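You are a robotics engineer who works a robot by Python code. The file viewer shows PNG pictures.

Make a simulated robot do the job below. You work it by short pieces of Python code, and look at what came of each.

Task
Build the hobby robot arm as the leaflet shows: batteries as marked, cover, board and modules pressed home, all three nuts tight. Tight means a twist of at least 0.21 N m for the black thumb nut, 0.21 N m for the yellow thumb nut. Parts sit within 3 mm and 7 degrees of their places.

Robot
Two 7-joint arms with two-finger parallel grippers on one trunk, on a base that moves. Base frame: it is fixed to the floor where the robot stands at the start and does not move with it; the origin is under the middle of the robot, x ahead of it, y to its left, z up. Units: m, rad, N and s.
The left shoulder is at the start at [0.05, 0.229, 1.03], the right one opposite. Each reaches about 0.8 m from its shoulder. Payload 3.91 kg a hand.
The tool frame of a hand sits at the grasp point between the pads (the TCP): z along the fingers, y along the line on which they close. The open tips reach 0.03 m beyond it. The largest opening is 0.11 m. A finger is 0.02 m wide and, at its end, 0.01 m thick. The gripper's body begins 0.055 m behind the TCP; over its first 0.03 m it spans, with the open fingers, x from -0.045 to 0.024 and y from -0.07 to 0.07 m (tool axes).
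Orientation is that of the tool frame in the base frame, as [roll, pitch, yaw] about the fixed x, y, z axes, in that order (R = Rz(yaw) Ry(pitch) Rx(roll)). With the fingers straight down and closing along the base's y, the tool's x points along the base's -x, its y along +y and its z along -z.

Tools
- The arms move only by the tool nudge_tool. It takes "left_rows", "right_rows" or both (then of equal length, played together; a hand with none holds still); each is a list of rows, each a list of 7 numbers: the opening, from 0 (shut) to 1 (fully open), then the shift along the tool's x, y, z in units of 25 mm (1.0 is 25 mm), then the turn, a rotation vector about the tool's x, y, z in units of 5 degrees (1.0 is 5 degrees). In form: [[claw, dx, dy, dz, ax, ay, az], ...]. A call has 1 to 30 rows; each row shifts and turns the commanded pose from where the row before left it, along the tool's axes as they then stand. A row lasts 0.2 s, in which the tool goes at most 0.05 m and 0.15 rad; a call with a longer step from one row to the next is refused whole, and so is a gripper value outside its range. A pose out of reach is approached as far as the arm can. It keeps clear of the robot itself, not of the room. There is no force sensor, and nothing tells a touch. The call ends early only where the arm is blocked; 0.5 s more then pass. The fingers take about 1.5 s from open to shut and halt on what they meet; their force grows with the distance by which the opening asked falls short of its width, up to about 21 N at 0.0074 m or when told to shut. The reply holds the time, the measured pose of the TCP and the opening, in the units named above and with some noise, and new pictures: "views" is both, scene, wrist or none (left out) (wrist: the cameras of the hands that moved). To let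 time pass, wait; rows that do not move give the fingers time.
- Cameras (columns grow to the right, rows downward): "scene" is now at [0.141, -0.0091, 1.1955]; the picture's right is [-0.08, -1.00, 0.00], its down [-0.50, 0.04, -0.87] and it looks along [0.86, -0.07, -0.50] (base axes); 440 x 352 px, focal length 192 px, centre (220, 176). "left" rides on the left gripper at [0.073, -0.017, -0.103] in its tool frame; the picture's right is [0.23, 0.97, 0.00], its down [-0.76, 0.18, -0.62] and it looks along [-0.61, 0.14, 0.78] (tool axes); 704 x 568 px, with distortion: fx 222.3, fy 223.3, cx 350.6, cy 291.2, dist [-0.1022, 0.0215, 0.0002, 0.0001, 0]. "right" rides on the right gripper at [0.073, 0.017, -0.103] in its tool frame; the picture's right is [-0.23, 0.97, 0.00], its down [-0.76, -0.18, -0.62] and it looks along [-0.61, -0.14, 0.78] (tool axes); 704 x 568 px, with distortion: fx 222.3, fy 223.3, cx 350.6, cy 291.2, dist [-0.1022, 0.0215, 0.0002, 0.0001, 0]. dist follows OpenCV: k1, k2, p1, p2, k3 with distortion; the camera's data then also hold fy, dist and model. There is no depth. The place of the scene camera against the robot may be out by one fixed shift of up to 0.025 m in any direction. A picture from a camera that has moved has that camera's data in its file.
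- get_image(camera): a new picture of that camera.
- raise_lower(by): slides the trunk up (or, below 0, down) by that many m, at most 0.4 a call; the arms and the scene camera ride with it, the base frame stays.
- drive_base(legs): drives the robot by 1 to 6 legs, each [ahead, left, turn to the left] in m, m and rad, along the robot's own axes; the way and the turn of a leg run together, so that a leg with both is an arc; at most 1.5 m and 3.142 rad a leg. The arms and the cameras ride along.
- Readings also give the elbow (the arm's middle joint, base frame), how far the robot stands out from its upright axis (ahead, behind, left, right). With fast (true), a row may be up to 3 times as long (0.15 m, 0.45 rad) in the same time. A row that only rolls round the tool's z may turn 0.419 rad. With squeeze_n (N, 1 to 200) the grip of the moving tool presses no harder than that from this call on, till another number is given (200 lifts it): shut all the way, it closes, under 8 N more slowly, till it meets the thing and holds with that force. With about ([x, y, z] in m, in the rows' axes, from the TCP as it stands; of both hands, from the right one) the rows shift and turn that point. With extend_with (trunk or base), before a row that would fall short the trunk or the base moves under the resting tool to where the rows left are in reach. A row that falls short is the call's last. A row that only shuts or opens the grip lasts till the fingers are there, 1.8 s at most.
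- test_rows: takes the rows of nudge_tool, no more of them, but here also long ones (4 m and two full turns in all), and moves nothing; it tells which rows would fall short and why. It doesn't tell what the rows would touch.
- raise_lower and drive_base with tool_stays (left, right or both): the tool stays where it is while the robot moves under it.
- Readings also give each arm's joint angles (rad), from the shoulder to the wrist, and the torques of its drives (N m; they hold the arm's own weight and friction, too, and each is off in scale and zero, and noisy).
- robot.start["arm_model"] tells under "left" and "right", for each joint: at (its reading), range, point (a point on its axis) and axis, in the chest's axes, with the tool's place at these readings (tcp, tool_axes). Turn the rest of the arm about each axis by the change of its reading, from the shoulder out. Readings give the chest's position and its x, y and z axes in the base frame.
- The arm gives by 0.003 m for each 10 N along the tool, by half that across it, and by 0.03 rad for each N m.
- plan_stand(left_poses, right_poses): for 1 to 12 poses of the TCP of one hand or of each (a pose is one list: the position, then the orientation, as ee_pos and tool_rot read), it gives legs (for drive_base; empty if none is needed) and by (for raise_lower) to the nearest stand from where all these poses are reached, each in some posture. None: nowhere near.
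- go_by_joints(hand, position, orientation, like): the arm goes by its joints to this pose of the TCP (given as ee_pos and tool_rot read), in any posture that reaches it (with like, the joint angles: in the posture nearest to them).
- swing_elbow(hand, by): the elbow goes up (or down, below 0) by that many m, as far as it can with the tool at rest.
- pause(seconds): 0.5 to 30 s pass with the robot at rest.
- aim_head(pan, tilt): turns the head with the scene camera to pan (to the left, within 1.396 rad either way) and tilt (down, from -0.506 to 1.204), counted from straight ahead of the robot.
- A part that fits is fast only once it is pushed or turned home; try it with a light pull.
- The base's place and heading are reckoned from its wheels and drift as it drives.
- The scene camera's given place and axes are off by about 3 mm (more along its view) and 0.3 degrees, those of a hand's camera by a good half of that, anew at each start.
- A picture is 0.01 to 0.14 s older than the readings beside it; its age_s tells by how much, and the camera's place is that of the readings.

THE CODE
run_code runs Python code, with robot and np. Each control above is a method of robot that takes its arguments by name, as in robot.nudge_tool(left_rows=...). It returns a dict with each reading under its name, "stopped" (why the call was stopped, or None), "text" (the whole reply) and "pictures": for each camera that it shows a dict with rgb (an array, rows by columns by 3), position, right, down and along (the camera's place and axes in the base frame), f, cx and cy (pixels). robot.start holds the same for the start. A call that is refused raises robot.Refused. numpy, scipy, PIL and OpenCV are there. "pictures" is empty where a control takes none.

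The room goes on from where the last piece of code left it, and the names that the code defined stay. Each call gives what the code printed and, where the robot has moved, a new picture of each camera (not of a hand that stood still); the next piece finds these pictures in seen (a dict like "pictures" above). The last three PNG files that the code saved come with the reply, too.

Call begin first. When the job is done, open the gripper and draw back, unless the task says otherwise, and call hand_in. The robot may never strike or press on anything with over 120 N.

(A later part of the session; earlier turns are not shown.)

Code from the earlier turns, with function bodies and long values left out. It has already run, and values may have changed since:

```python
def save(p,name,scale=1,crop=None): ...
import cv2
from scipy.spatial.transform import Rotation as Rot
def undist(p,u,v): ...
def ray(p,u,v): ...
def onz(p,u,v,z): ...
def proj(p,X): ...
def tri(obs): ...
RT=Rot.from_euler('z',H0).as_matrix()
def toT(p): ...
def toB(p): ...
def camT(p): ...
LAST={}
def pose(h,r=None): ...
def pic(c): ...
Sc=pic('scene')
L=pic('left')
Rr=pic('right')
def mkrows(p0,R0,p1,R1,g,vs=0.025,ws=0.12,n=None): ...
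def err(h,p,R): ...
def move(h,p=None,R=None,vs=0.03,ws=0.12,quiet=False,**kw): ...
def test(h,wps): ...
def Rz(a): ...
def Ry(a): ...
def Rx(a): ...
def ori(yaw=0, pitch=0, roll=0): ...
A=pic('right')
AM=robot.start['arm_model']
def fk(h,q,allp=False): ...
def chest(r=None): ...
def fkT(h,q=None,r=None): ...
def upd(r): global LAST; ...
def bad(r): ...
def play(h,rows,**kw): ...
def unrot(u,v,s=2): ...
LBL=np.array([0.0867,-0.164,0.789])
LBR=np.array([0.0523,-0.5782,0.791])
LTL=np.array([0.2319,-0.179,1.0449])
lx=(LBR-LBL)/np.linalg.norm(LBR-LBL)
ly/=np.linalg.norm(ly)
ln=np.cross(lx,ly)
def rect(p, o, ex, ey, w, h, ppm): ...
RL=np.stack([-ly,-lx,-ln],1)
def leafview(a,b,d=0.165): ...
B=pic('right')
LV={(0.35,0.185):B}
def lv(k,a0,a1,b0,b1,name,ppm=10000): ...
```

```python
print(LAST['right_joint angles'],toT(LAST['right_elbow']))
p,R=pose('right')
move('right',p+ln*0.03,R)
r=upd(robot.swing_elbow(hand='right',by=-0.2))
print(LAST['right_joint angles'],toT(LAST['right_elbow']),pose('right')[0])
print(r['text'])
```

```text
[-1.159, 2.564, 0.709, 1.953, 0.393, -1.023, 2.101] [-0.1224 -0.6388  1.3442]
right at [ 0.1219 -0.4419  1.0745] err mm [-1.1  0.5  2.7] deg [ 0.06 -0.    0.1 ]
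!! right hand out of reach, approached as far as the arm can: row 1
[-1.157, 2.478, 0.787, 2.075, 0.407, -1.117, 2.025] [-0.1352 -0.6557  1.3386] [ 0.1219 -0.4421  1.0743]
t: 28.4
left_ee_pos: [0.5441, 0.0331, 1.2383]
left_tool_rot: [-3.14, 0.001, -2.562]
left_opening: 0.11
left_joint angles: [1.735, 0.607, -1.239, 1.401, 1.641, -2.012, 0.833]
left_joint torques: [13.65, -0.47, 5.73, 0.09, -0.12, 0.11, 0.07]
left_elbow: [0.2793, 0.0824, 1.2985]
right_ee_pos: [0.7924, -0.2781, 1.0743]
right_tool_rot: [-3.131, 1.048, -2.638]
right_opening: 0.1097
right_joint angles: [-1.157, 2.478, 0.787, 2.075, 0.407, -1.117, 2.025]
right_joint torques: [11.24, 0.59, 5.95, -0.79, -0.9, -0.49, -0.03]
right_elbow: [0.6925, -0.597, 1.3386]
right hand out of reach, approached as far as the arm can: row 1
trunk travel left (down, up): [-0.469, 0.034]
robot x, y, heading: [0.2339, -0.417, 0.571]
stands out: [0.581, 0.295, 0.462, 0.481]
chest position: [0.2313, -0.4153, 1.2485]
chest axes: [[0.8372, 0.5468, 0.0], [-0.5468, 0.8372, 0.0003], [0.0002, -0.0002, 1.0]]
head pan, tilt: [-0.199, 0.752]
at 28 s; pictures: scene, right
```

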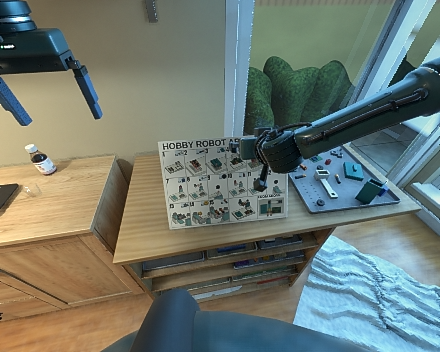

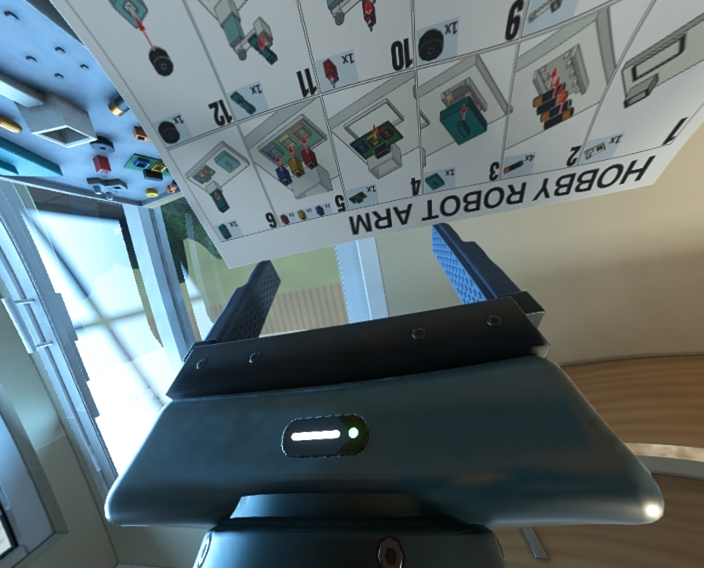

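```python
from scipy.optimize import least_squares
LIM=np.array(AM['left']['range'])
_A={h:[np.array(a)/np.linalg.norm(a) for a in AM[h]['axis']] for h in AM}
_P={h:np.array(AM[h]['point']) for h in AM}
def rod(a,t):
    K=np.array([[0,-a[2],a[1]],[a[2],0,-a[0]],[-a[1],a[0],0]]); return np.eye(3)+np.sin(t)*K+(1-np.cos(t))*K@K
def fk(h,q,allp=False):
    m=AM[h]; R=np.eye(3); t=np.zeros(3); pts=[];axs=[]
    for i in range(7):
        a=_A[h][i]; p=_P[h][i]
        pts.append(R@p+t); axs.append(R@a)
        Ri=rod(a,q[i]-m['at'][i])
        t=t+R@(p-Ri@p); R=R@Ri
    P=R@np.array(m['tcp'])+t; Rt=R@np.array(m['tool_axes']).T
    return (P,Rt,np.array(pts),np.array(axs)) if allp else (P,Rt)
def jac(h,q):
    P,R,pts,ax=fk(h,q,True); return P,R,np.vstack([np.cross(ax,P-pts).T,ax.T]),pts
def margin(q): return float(np.min(np.minimum(q-LIM[:,0],LIM[:,1]-q)))
def ik1(h,p,R,q0,it=60,center=0.3):
    q=np.array(q0,float); mid=LIM.mean(1); half=(LIM[:,1]-LIM[:,0])/2
    for k in range(it):
        P,Rc,J,_=jac(h,q)
        e=np.r_[p-P,Rot.from_matrix(R@Rc.T).as_rotvec()*0.3]; J=J*np.r_[1,1,1,.3,.3,.3][:,None]
        Jp=J.T@np.linalg.inv(J@J.T+1e-4*np.eye(6))
        dq=Jp@e
        if k<it-10:
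            g=-((q-mid)/half)**5*center
            n=np.linalg.svd(J)[2][-1]; dq+=n*(n@g)
        dq*=min(1,0.4/max(1e-9,np.abs(dq).max()))
        q=np.clip(q+dq,LIM[:,0],LIM[:,1])
    return q,np.linalg.norm(e)
def ik(h,p,R,ch=None,n=12,seed=0):
    c,C=ch or chest(); pc=C.T@(np.array(p)-c); Rc=C.T@R
    rng=np.random.default_rng(seed); out=[]
    sg=1 if h=='left' else -1
    seeds=[np.array([1.2,0.7,-1.2*sg,1.5,1.5*s*sg,-1.2*s,0.]) for s in(1,-1)]+[np.array([1.2,0.7,-1.2*sg,1.5,-1.5*s*sg,-1.2*s,0.]) for s in(1,-1)]+[rng.uniform(LIM[:,0],LIM[:,1]) for i in range(n)]
    for q0 in seeds:
        q,e=ik1(h,pc,Rc,q0)
        if e<1e-3 and not any(np.abs(q-o[1]).max()<0.3 for o in out): out.append((margin(q),q,c+C@fk(h,q,True)[2][3]))
    return sorted(out,key=lambda x:-x[0])
def goj(h,p,R,like=None):
    kw={} if like is None else {'like':[float(x) for x in like]}
    r=upd(robot.go_by_joints(hand=h,position=list(map(float,toB(p))),orientation=list(map(float,Rot.from_matrix(RT@R).as_euler('xyz'))),**kw))
    print(h,pose(h)[0],r[h+'_joint angles']); return r
for tgt in [(leafview(0.21,0.21),RL),(leafview(0.08,0.05),RL),([0.0,-0.7,1.2],ori(0,20)),([0.25,-0.8,0.9],ori(0,0))]:
    print(tgt[0])
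    for m,q,e in ik('right',*tgt): print('  ',round(m,2),np.round(q,2),e)
```

```text
[ 0.1541 -0.396   1.0666]
   0.61 [ 0.52  0.21 -0.5   1.91 -0.16 -1.39  0.61] [-0.2057 -0.5365  0.9924]
   0.11 [ 1.62  0.64 -1.91  1.91 -2.76  1.25 -1.4 ] [-0.1116 -0.6495  1.2532]
[ 0.0858 -0.2606  0.927 ]
   0.46 [ 0.35  0.06 -0.9   1.67 -0.58 -1.27  1.05] [-0.2545 -0.4828  0.9612]
   0.37 [ 0.26 -0.02 -0.79  1.67  2.49  1.2  -2.19] [-0.2784 -0.4608  0.9532]
   0.1 [ 1.51  0.03 -2.28  1.67 -2.76  1.41 -0.86] [-0.0639 -0.4745  1.2165]
[0.0, -0.7, 1.2]
   0.66 [ 0.04  1.9   0.13  1.85  1.83 -1.3   0.32] [-0.3554 -0.7734  1.3529]
   0.33 [ 1.37  1.47 -0.92  1.85  1.54 -1.68  0.37] [-0.3225 -0.7879  1.2505]
   0.23 [ 1.37  1.47 -0.92  1.85 -1.6   1.68 -2.78] [-0.3225 -0.7879  1.2505]
   0.11 [ 2.2  -0.3   1.81  1.85  1.35  1.35  1.65] [-0.1258 -0.4087  1.4223]
   0.09 [ 2.11 -0.31  1.72  1.85 -1.72 -1.44 -1.51] [-0.1131 -0.404   1.4003]
[0.25, -0.8, 0.9]
at 28 s; pictures: none, as the robot has not moved
```

```python
move('right',[0.08,-0.55,1.2],ori(0,45))
move('right',[0.05,-0.6,1.28],ori(0,45))
s=ik('right',[0.05,-0.55,1.2],ori(0,55))
for m,q,e in s: print('  ',round(m,2),np.round(q,2),e)
print(LAST['right_joint angles'])
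```

```text
right at [ 0.082  -0.5491  1.1985] err mm [ 2.   0.9 -1.5] deg [ 0.11 -0.32  0.2 ]
right at [ 0.0495 -0.5992  1.282 ] err mm [-0.5  0.8  2. ] deg [-0.19  0.31 -0.09]
   0.2 [ 0.93  1.25 -0.61  2.31  0.89 -1.36  0.92] [-0.2751 -0.7714  1.1965]
   0.2 [ 0.62  0.84 -0.12  2.31  0.71 -1.69  0.6 ] [-0.2346 -0.7089  1.0888]
   0.2 [-0.33  1.99  0.41  2.31  0.95 -0.87  1.33] [-0.3114 -0.7608  1.3691]
   0.2 [ 1.27  1.34 -1.01  2.31 -2.23  1.26 -2.14] [-0.2854 -0.7788  1.2331]
[-0.22, 1.939, 0.606, 2.039, 1.553, -1.112, 0.749]
at 31 s; pictures: scene, right
```

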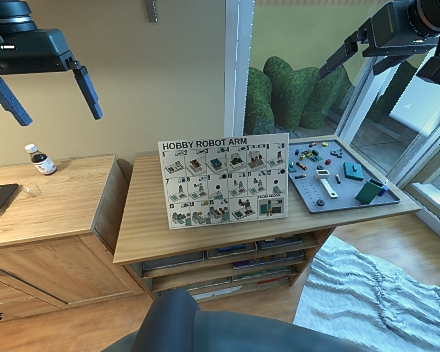

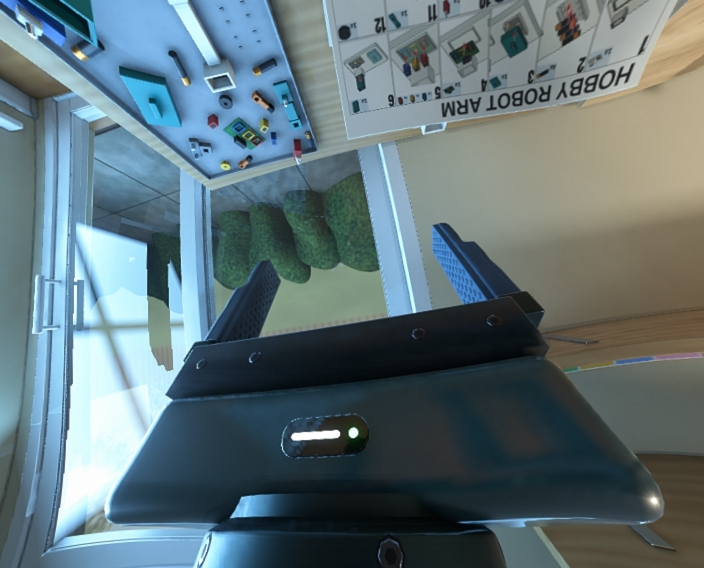

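```python
goj('right',[0.06,-0.55,1.2],ori(0,55),like=[0.62,0.84,-0.12,2.31,0.71,-1.69,0.6])
move('right',leafview(0.21,0.21,0.21),RL)
for a,b in [(0.21,0.21),(0.08,0.21),(0.08,0.13),(0.21,0.13),(0.34,0.13),(0.34,0.05),(0.24,0.05),(0.16,0.05),(0.08,0.05)]:
    r=move('right',leafview(a,b,0.16),RL)
    print(r['right_joint angles'],toT(r['right_elbow']))
    if bad(r): break
    robot.pause(seconds=0.5)
    ps=[pic('right') for i in range(3)]
    p=dict(ps[0]); p['rgb']=np.mean([x['rgb'] for x in ps],0).astype(np.uint8); LV[(a,b)]=p
lv((0.08,0.21),0.01,0.15,0.175,0.27,'a.png')
lv((0.21,0.21),0.14,0.28,0.175,0.27,'b.png')
lv((0.08,0.13),0.01,0.15,0.093,0.188,'c.png')
```

```text
right [ 0.0597 -0.5497  1.1988] [0.867, 1.182, -0.538, 2.276, 0.857, -1.4, 0.866]
right at [ 0.1137 -0.3924  1.0894] err mm [-1.4  0.2  0.5] deg [-0.12  0.26  0.22]
right at [ 0.159  -0.3973  1.064 ] err mm [ 0.5 -0.9 -0.2] deg [ 0.14 -0.39  0.02]
[0.862, 0.56, -0.995, 1.888, 0.089, -1.377, 1.103] [-0.1596 -0.6264  1.0794]
right at [ 0.1703 -0.2671  1.0636] err mm [ 1.1 -0.2  0.1] deg [ 0.07  0.13 -0.12]
[0.953, 0.175, -1.093, 1.618, -0.042, -1.489, 1.147] [-0.1173 -0.5154  1.0757]
right at [ 0.1268 -0.2615  0.9966] err mm [-2.8  2.4  2.6] deg [ 0.1  -0.27 -0.02]
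[0.81, 0.208, -1.197, 1.676, -0.18, -1.47, 1.272] [-0.1453 -0.5258  1.0387]
right at [ 0.1232 -0.3951  0.9931] err mm [ 4.3 -1.7 -1.6] deg [-0.36  0.16  0.05]
[0.742, 0.607, -1.114, 1.923, -0.063, -1.326, 1.251] [-0.1845 -0.6414  1.0601]
right at [ 0.1074 -0.5238  0.9976] err mm [-0.7 -0.7  2.3] deg [ 0.28 -0.11  0.28]
[0.66, 1.018, -1.028, 2.039, 0.066, -1.049, 1.299] [-0.256  -0.7338  1.1144]
right at [ 0.0691 -0.5211  0.924 ] err mm [ 0.5 -1.1 -1.8] deg [-0.27  0.1  -0.43]
[0.456, 0.995, -1.058, 2.011, -0.202, -1.009, 1.459] [-0.2828 -0.7296  1.0853]
right at [ 0.0765 -0.4176  0.9244] err mm [-0.3  2.8 -0.9] deg [ 0.08 -0.15 -0.07]
[0.536, 0.695, -1.14, 1.957, -0.26, -1.225, 1.384] [-0.2361 -0.6646  1.039 ]
right at [ 0.0818 -0.3402  0.9233] err mm [-1.7  0.5 -1.6] deg [ 0.13 -0.16 -0.09]
[0.579, 0.454, -1.187, 1.836, -0.316, -1.335, 1.351] [-0.207  -0.5988  1.0136]
right at [ 0.0894 -0.2607  0.9257] err mm [-0.8  0.3  1.2] deg [-0.28  0.45  0.03]
[0.628, 0.208, -1.227, 1.66, -0.354, -1.414, 1.335] [-0.1862 -0.5259  1.0024]
at 51 s; pictures: scene, right, a.png, b.png, c.png
```

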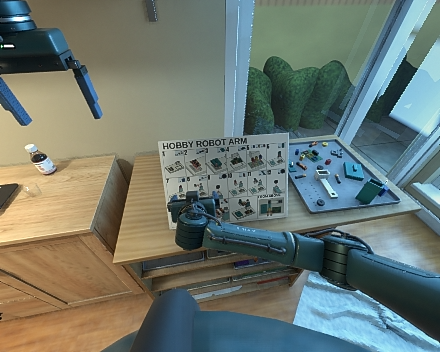

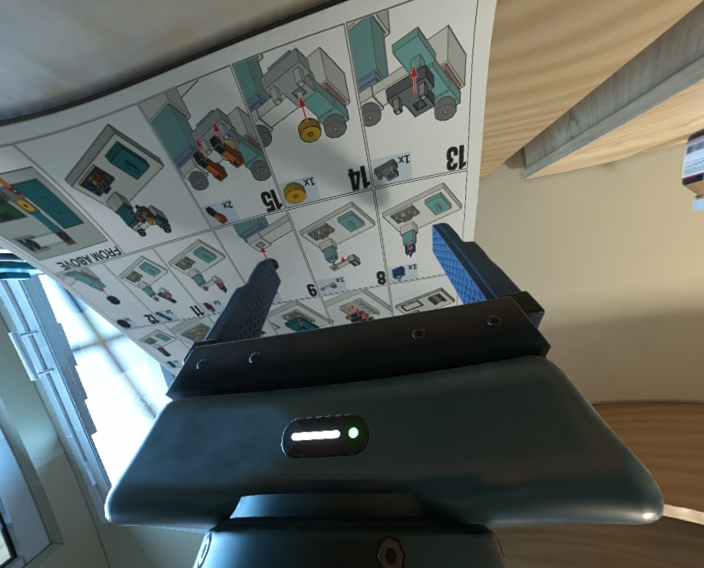

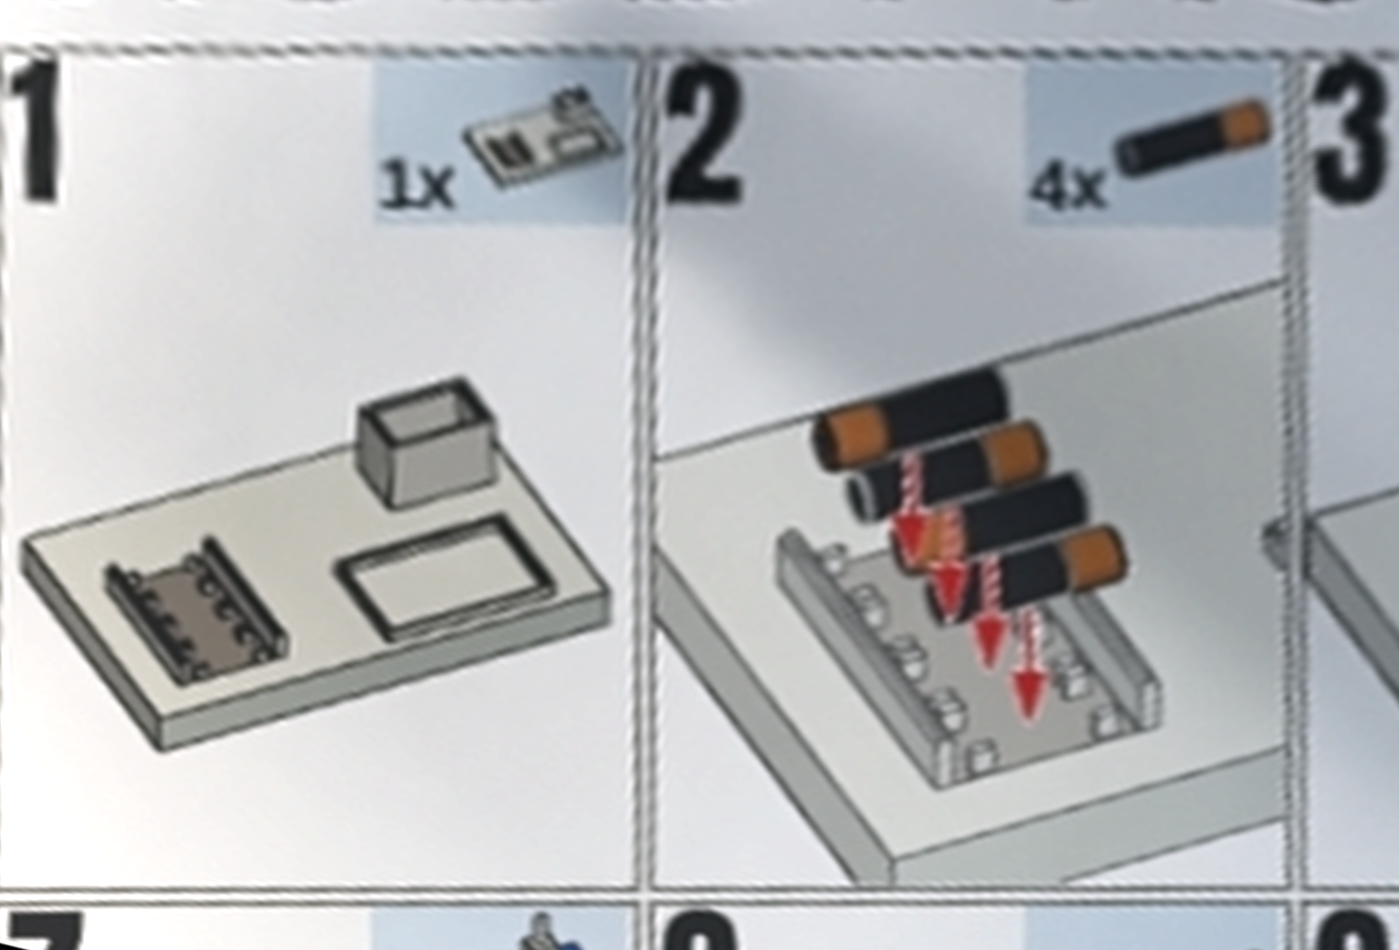

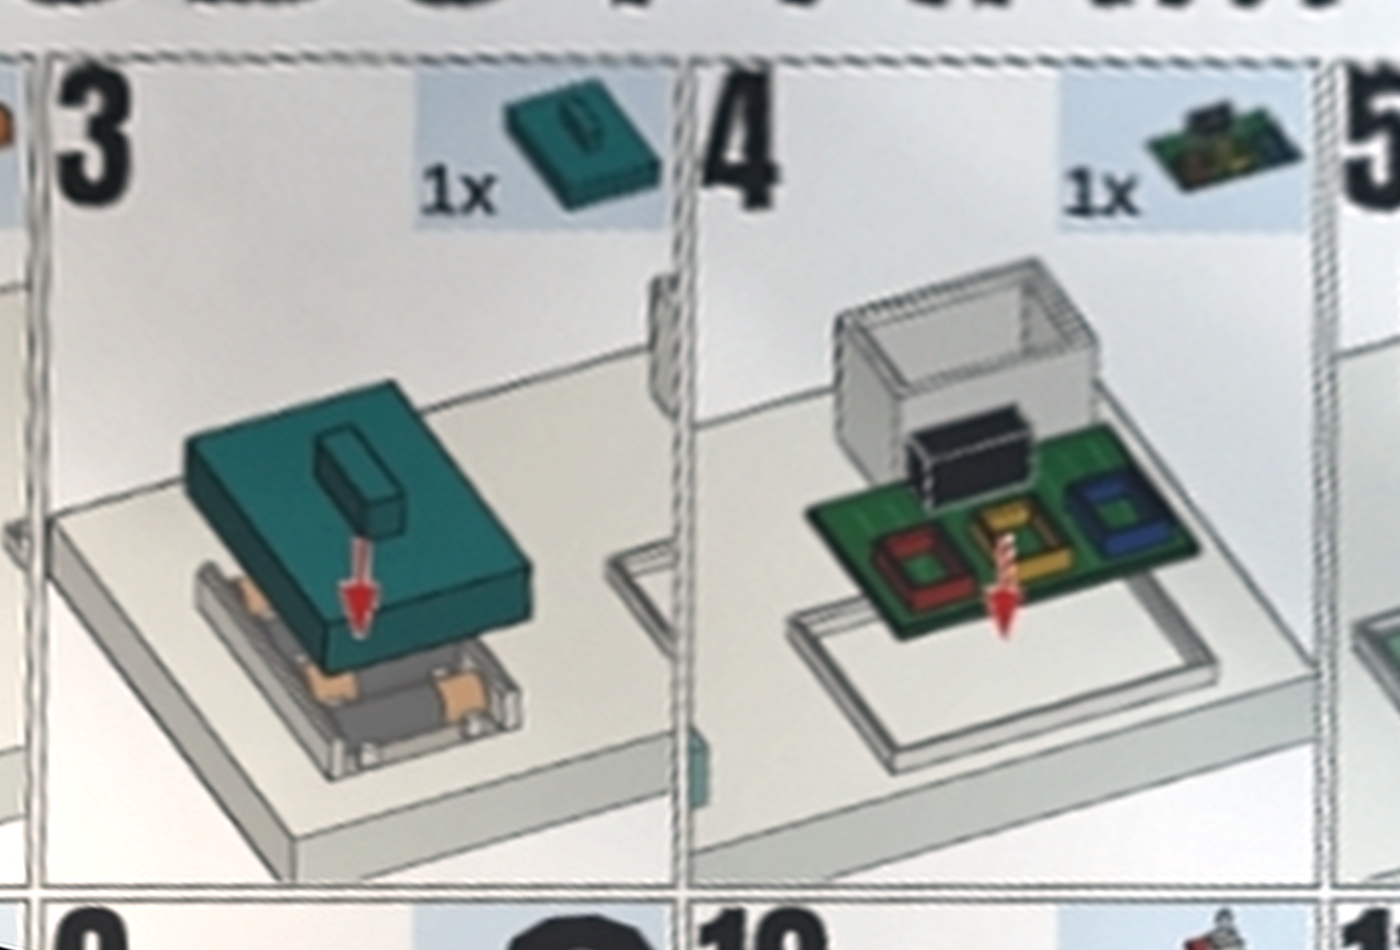

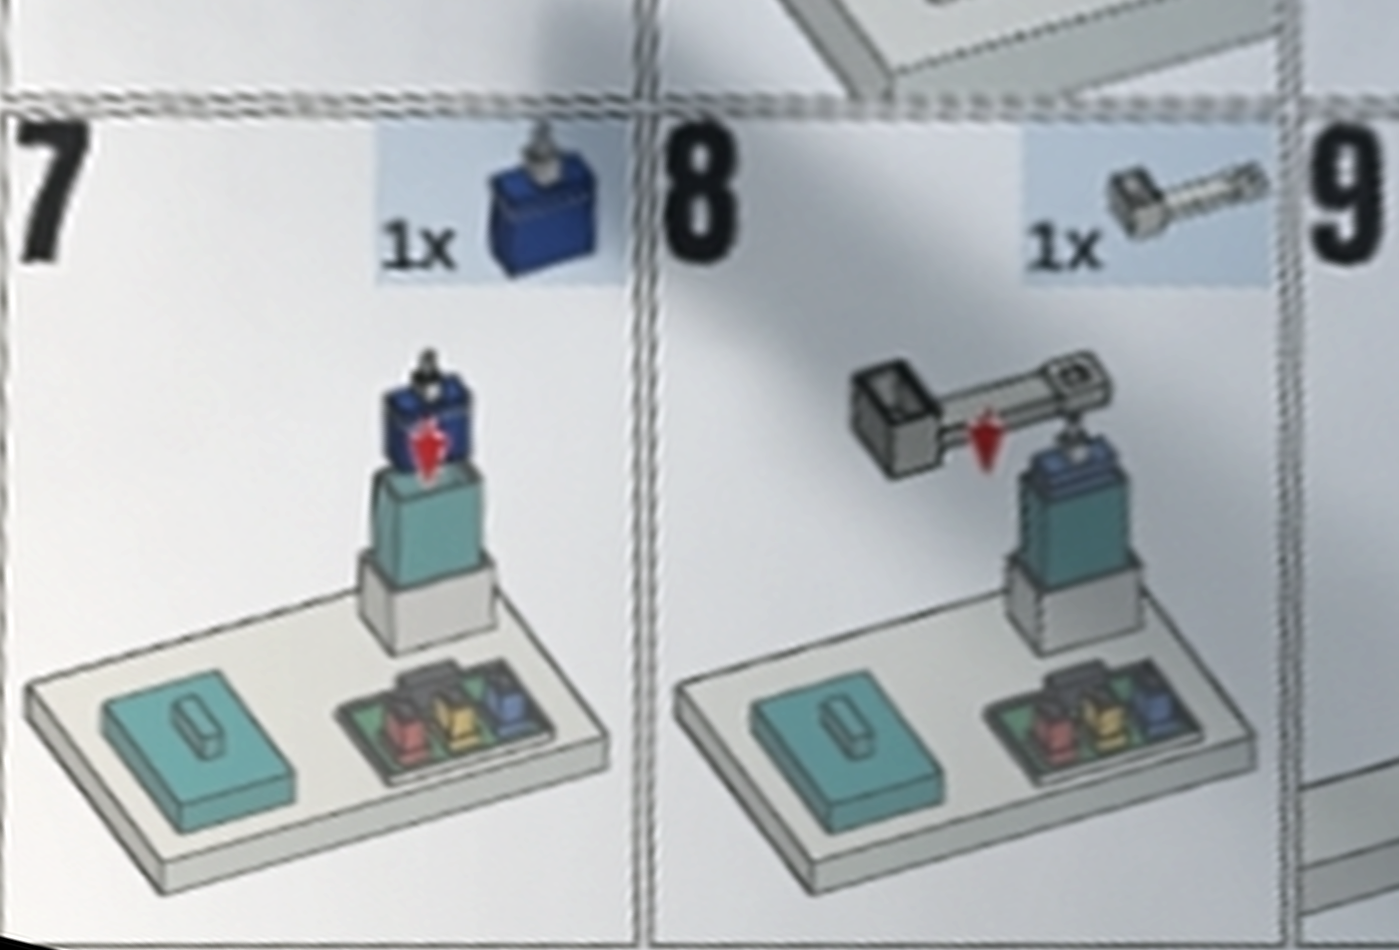

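```python
lv((0.21,0.13),0.14,0.28,0.09,0.18,'a.png',8000)
lv((0.34,0.13),0.27,0.41,0.09,0.18,'b.png',8000)
lv((0.08,0.05),0.005,0.145,0.005,0.098,'c.png',9000)
```

```text
at 51 s; pictures: a.png, b.png, c.png
```

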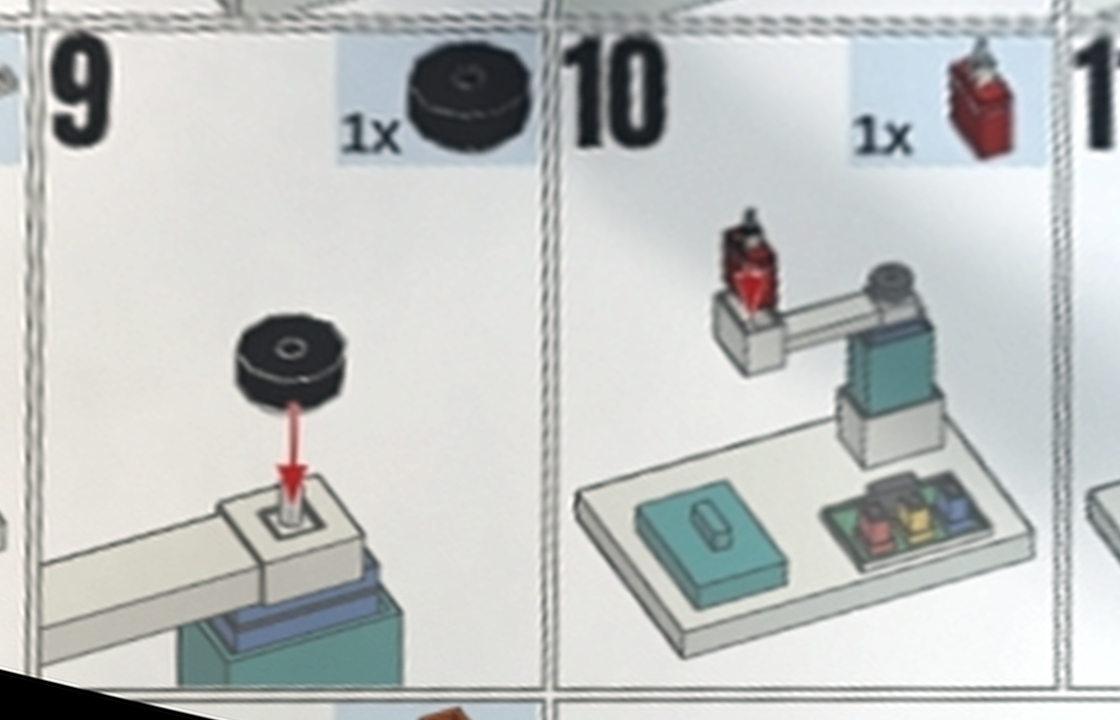

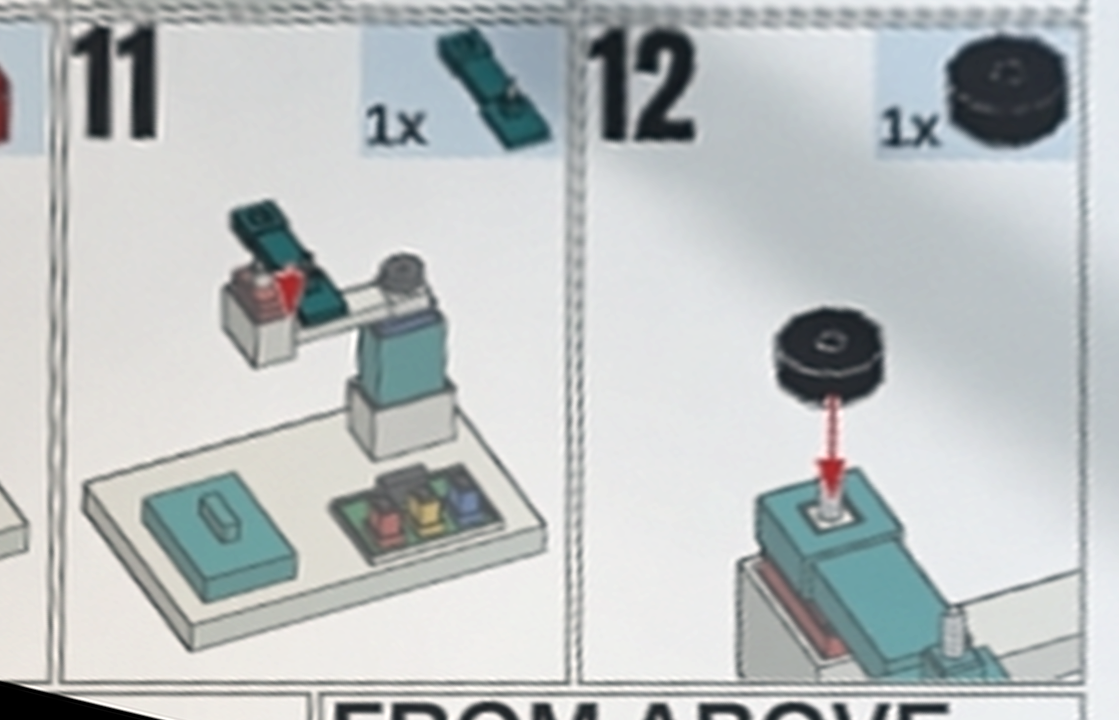

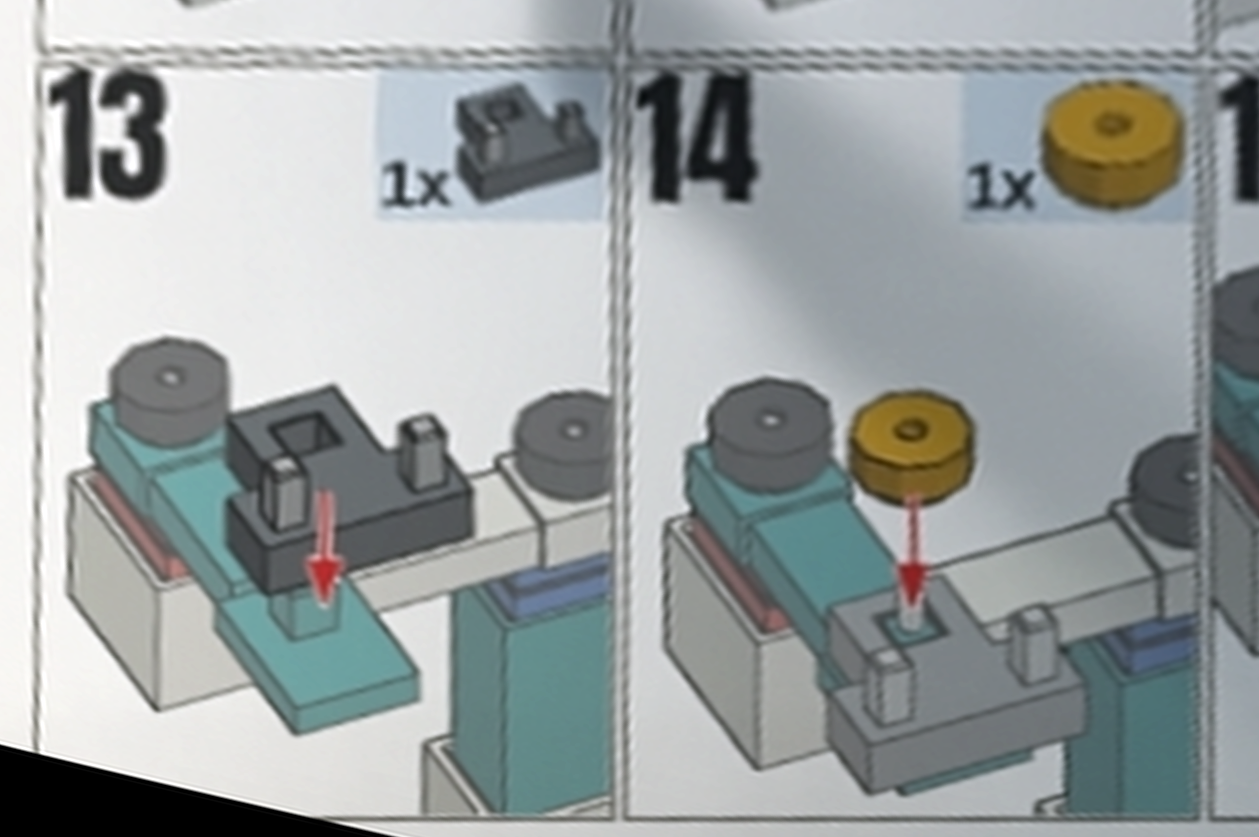

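```python
lv((0.16,0.05),0.135,0.21,0.005,0.098,'a.png',11000)
lv((0.24,0.05),0.20,0.305,0.005,0.098,'b.png',11000)
lv((0.34,0.05),0.295,0.41,0.005,0.098,'c.png',11000)
```

```text
at 51 s; pictures: a.png, b.png, c.png
```

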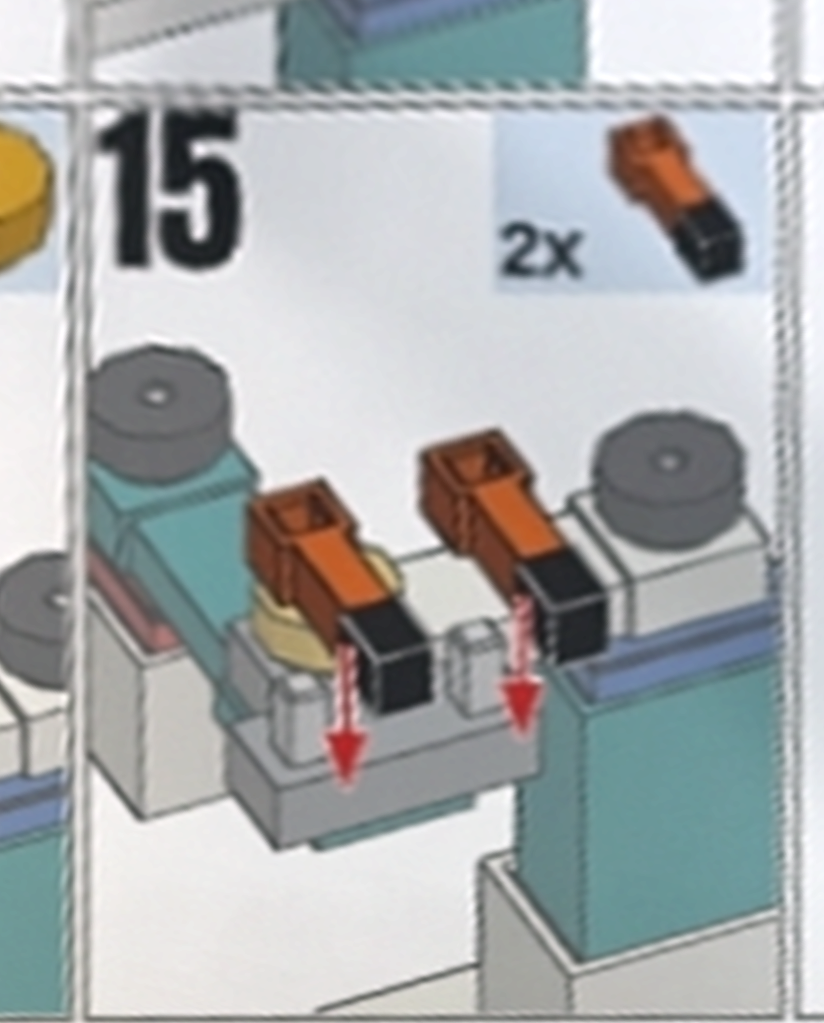

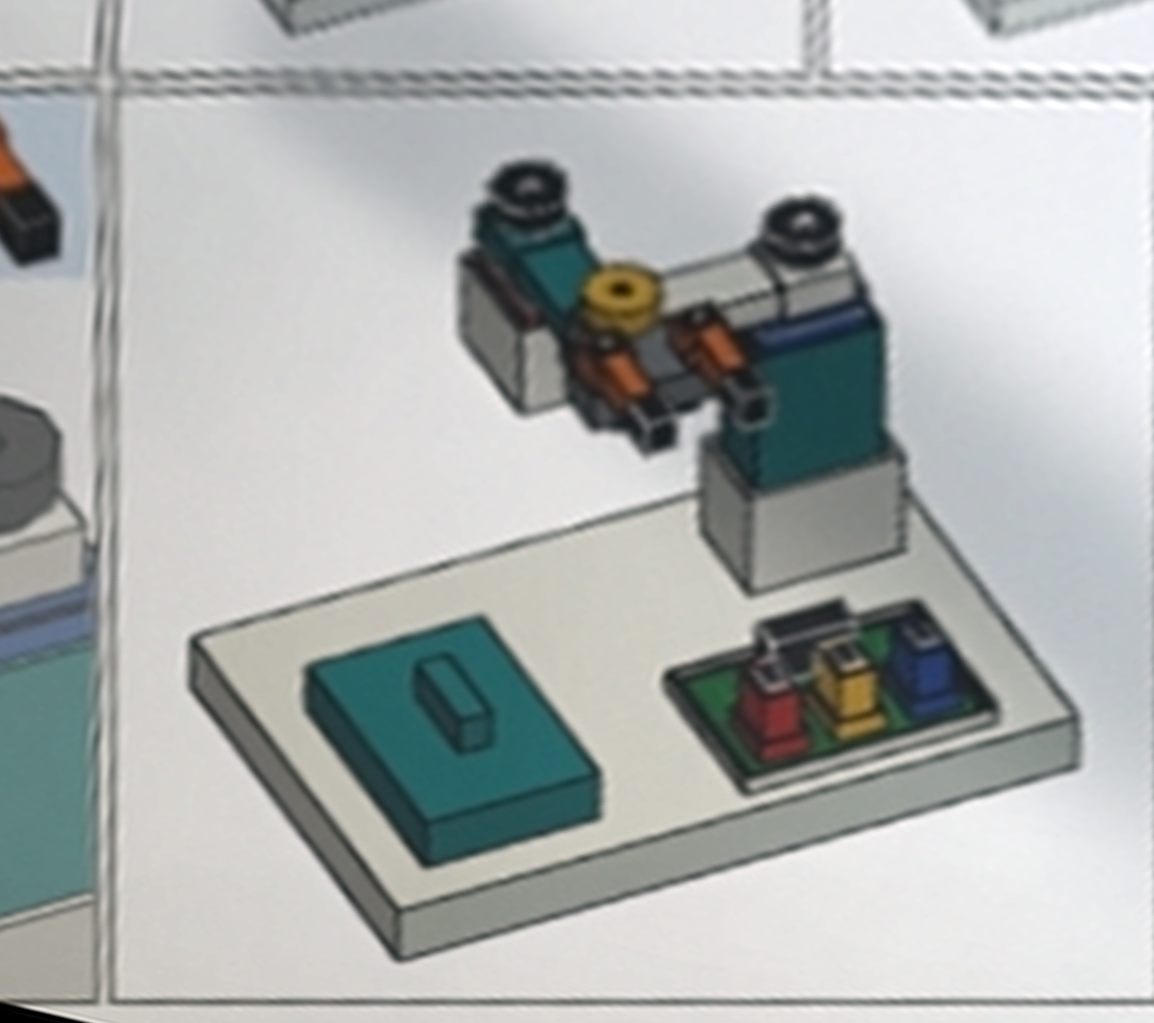

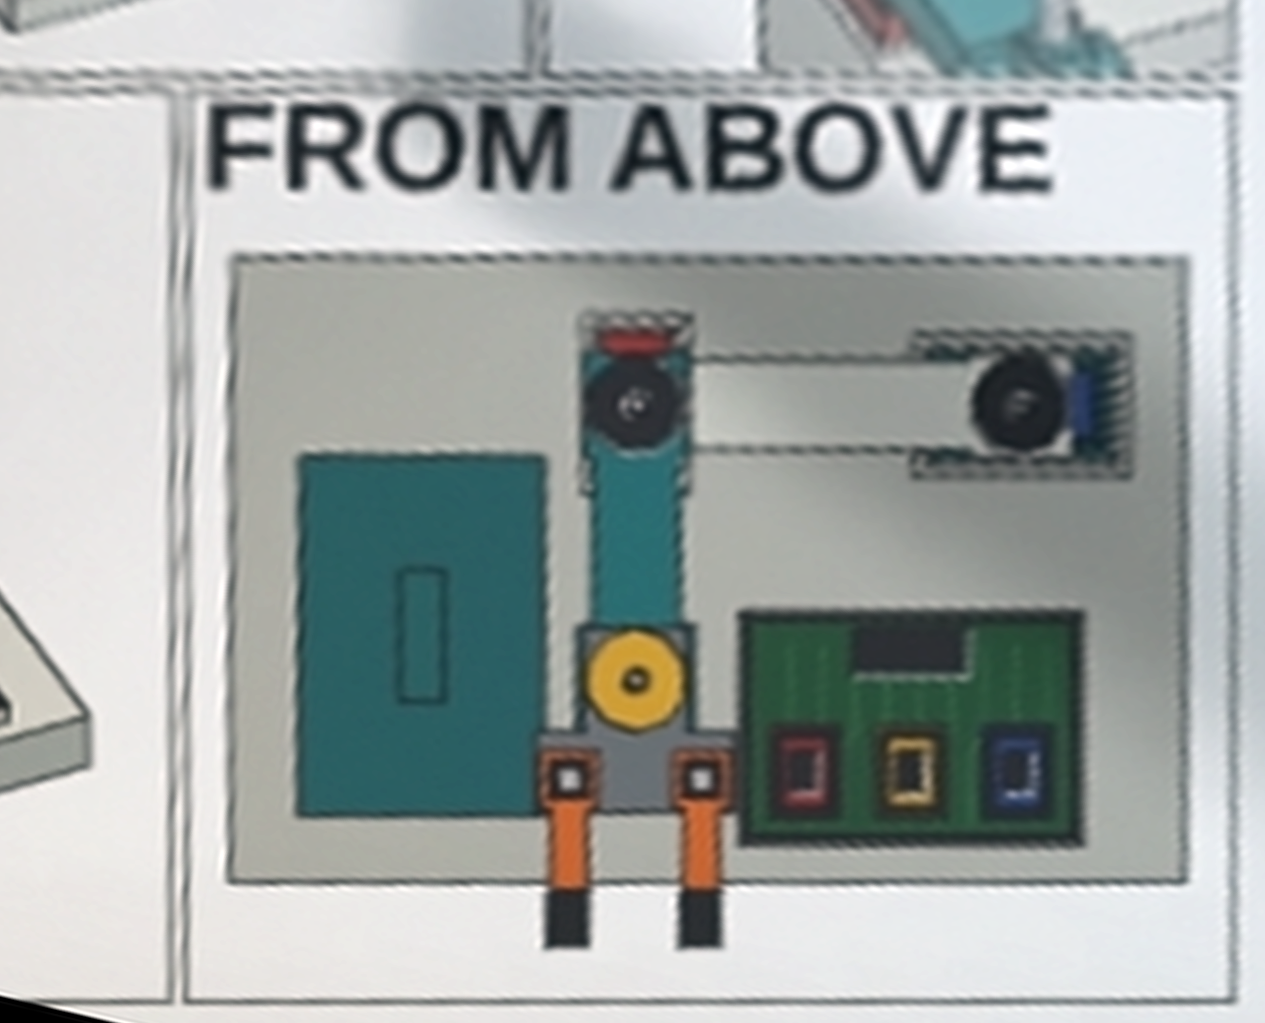

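```python
move('right',[0.03,-0.3,0.97],RL)
move('right',[0.05,-0.55,1.05],ori(0,45))
move('right',[0.15,-0.75,1.1],ori(0,20))
move('right',[0.2,-0.78,1.05],ori(0,15))
T1=pic('right')
move('left',[0.25,-0.1,1.2],ori(0,20))
move('left',[0.30,-0.17,1.17],ori(-10,25))
T2=pic('left')
save(rect(T1,np.array([0.6,-0.55,0.795]),np.array([0,-1,0]),np.array([-1,0,0]),0.65,0.65,1800),'a.png')
save(rect(T2,np.array([0.65,0.05,0.805]),np.array([0,-1,0]),np.array([-1,0,0]),0.65,0.55,1800),'b.png')
```

```text
right at [ 0.031  -0.3007  0.9692] err mm [ 1.  -0.7 -0.8] deg [ 0.14 -0.1   0.2 ]
right at [ 0.0515 -0.5516  1.049 ] err mm [ 1.5 -1.6 -1. ] deg [ 0.1  -0.15 -0.09]
right at [ 0.1478 -0.7493  1.1031] err mm [-2.2  0.7  3.1] deg [-0.09  0.23  0.23]
right at [ 0.1997 -0.7804  1.0497] err mm [-0.3 -0.4 -0.3] deg [ 0.09 -0.36 -0.06]
left at [ 0.2515 -0.0995  1.1991] err mm [ 1.5  0.5 -0.9] deg [ 0.14  0.12 -0.26]
!! left hand out of reach, approached as far as the arm can: row 4 (row 4: joint 4 at its end (1 is at the shoulder); short by 0.012 m and 0.017 rad)
left at [ 0.2926 -0.1615  1.1753] err mm [-7.4  8.5  5.3] deg [0.01 0.6  1.4 ]
at 61 s; pictures: scene, right, left, a.png, b.png
```

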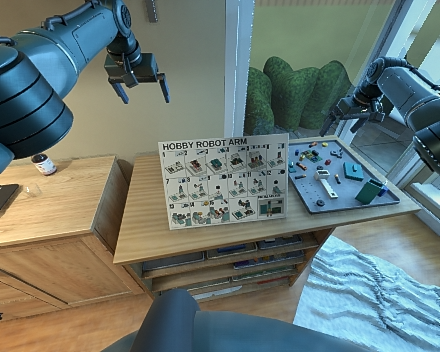

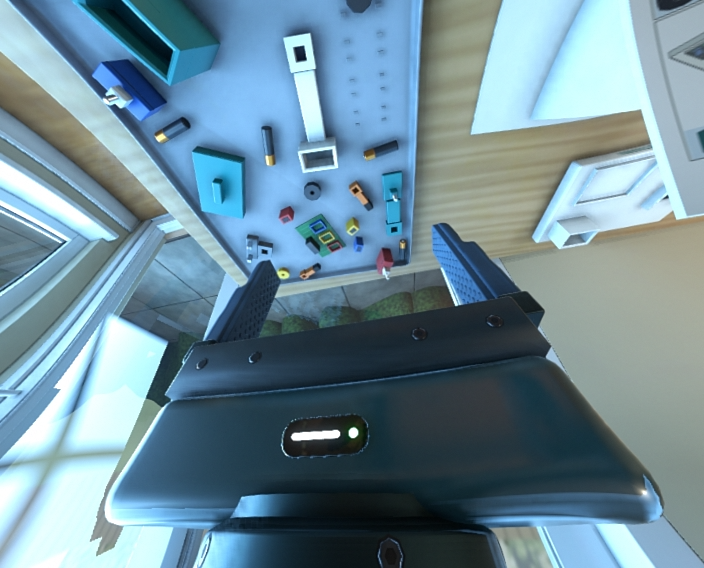

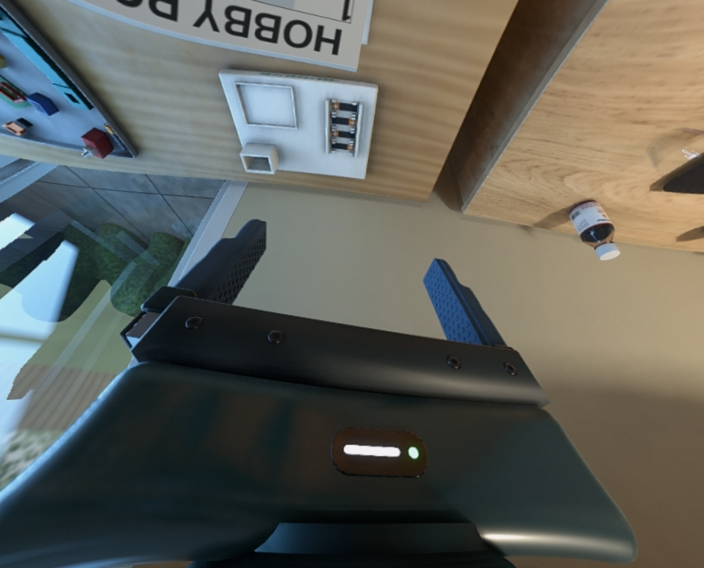

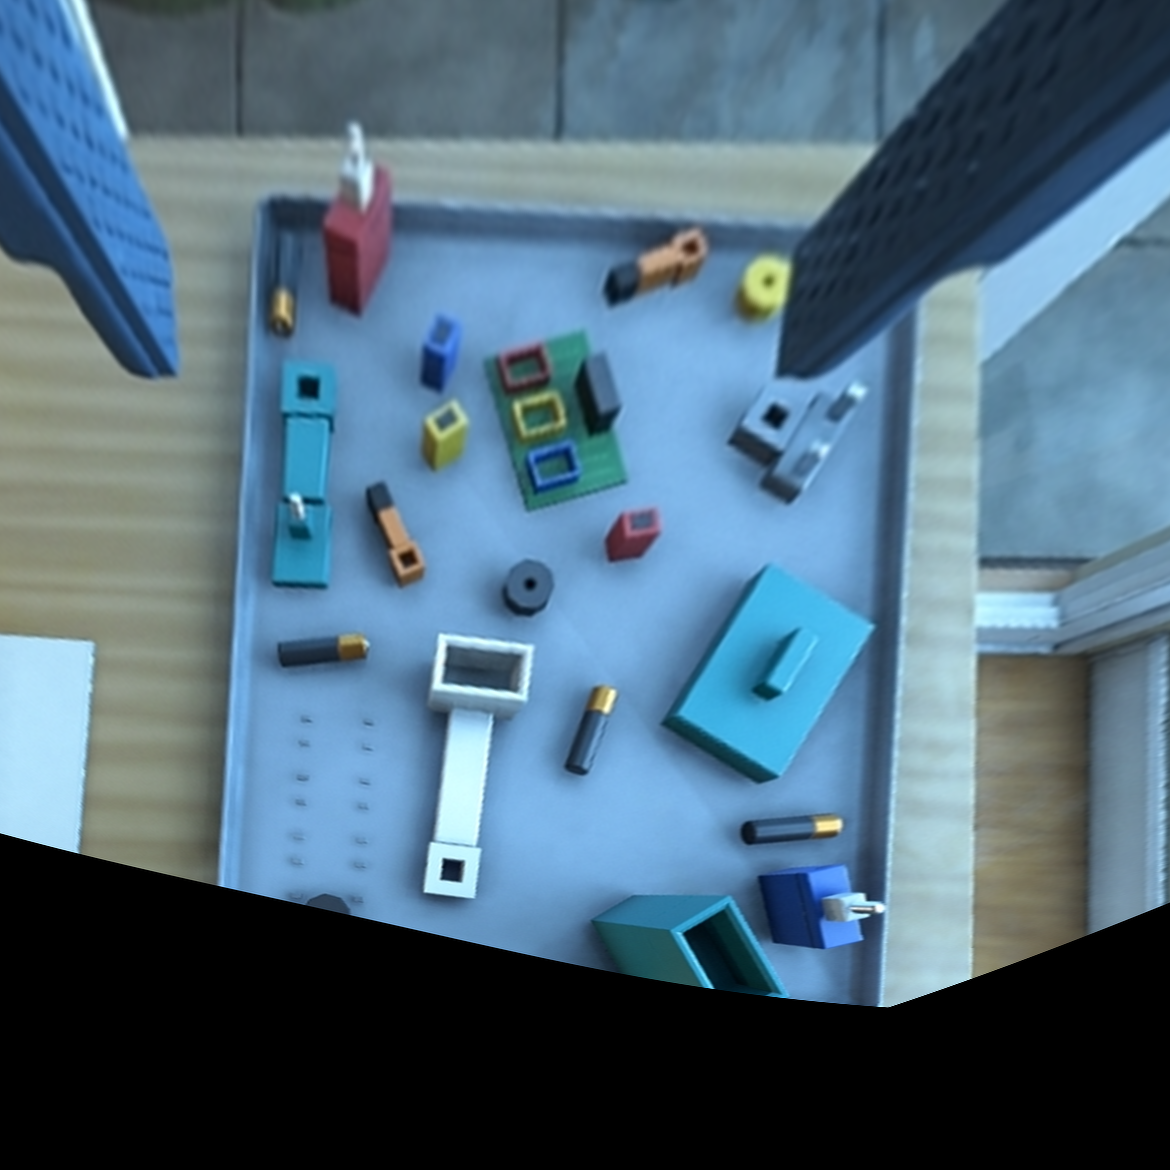

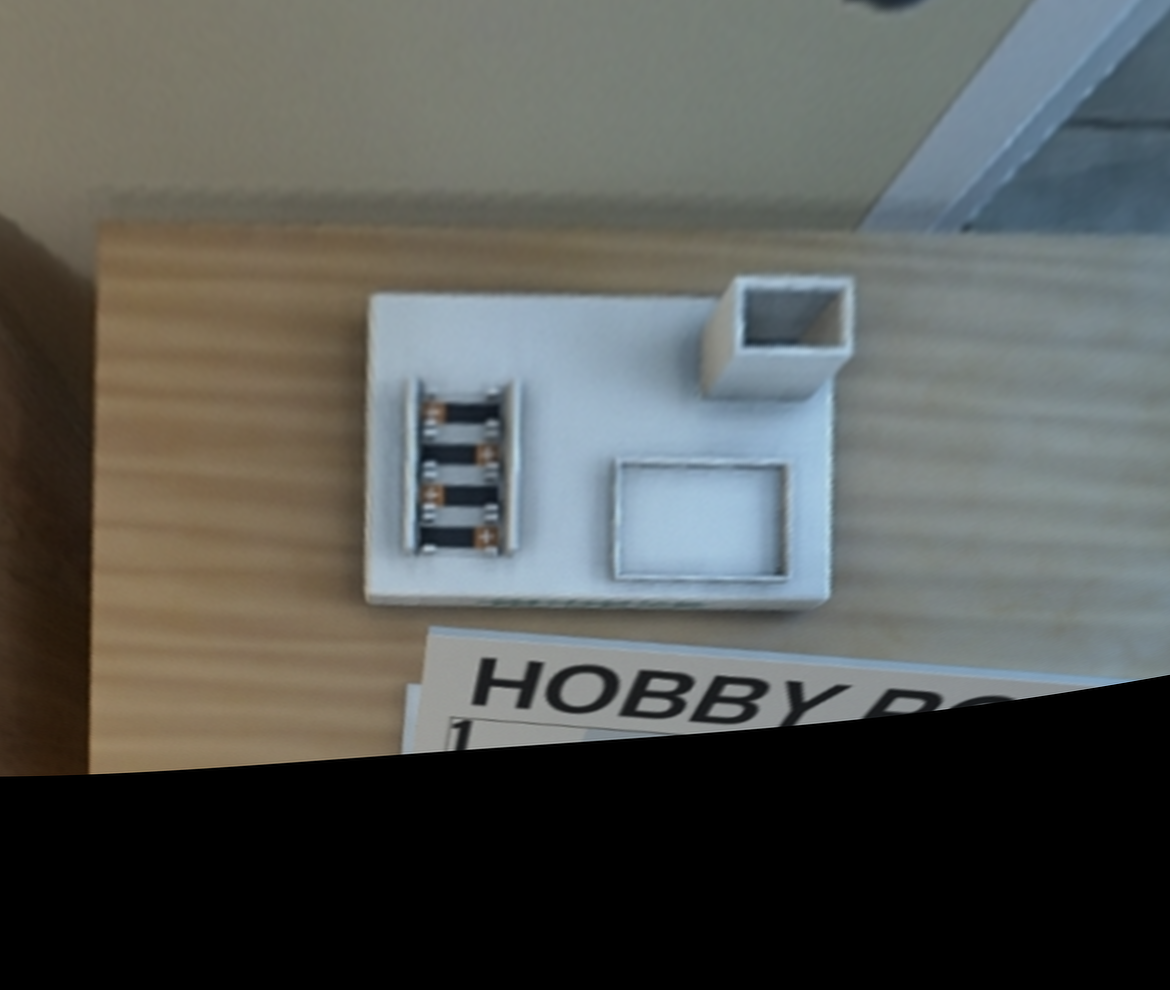

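```python
move('left',[0.1,0.0,1.22],ori(0,10))
move('right',[0.0,-0.8,1.1],ori(0,0))
move('right',[-0.15,-0.78,1.05],ori(0,-10))
F1=pic('right')
print(LAST['right_joint angles'])
move('left',[-0.12,0.1,1.15],ori(0,-10))
F2=pic('left')
im=np.hstack([rect(F,np.array([0.4,0.4,0.0]),np.array([0,-1,0]),np.array([-1,0,0]),1.8,1.4,400) for F in (F2,F1)])
save(im,'a.png')
print(toT(list(LAST['robot x, y, heading'][:2])+[0]))
```

```text
left at [0.1003 0.0005 1.2196] err mm [ 0.3  0.5 -0.4] deg [ 0.26 -0.26 -0.09]
right at [-0.0006 -0.8006  1.0995] err mm [-0.6 -0.6 -0.5] deg [-0.15  0.06  0.15]
right at [-0.1478 -0.7797  1.0503] err mm [2.2 0.3 0.3] deg [0.26 0.03 0.05]
[0.726, 1.845, -0.937, 1.866, 1.733, -1.504, 0.073]
left at [-0.1198  0.0989  1.1483] err mm [ 0.2 -1.1 -1.7] deg [-0.03  0.08  0.1 ]
[-0.4226 -0.2555  0.    ]
at 70 s; pictures: scene, right, left, a.png
```

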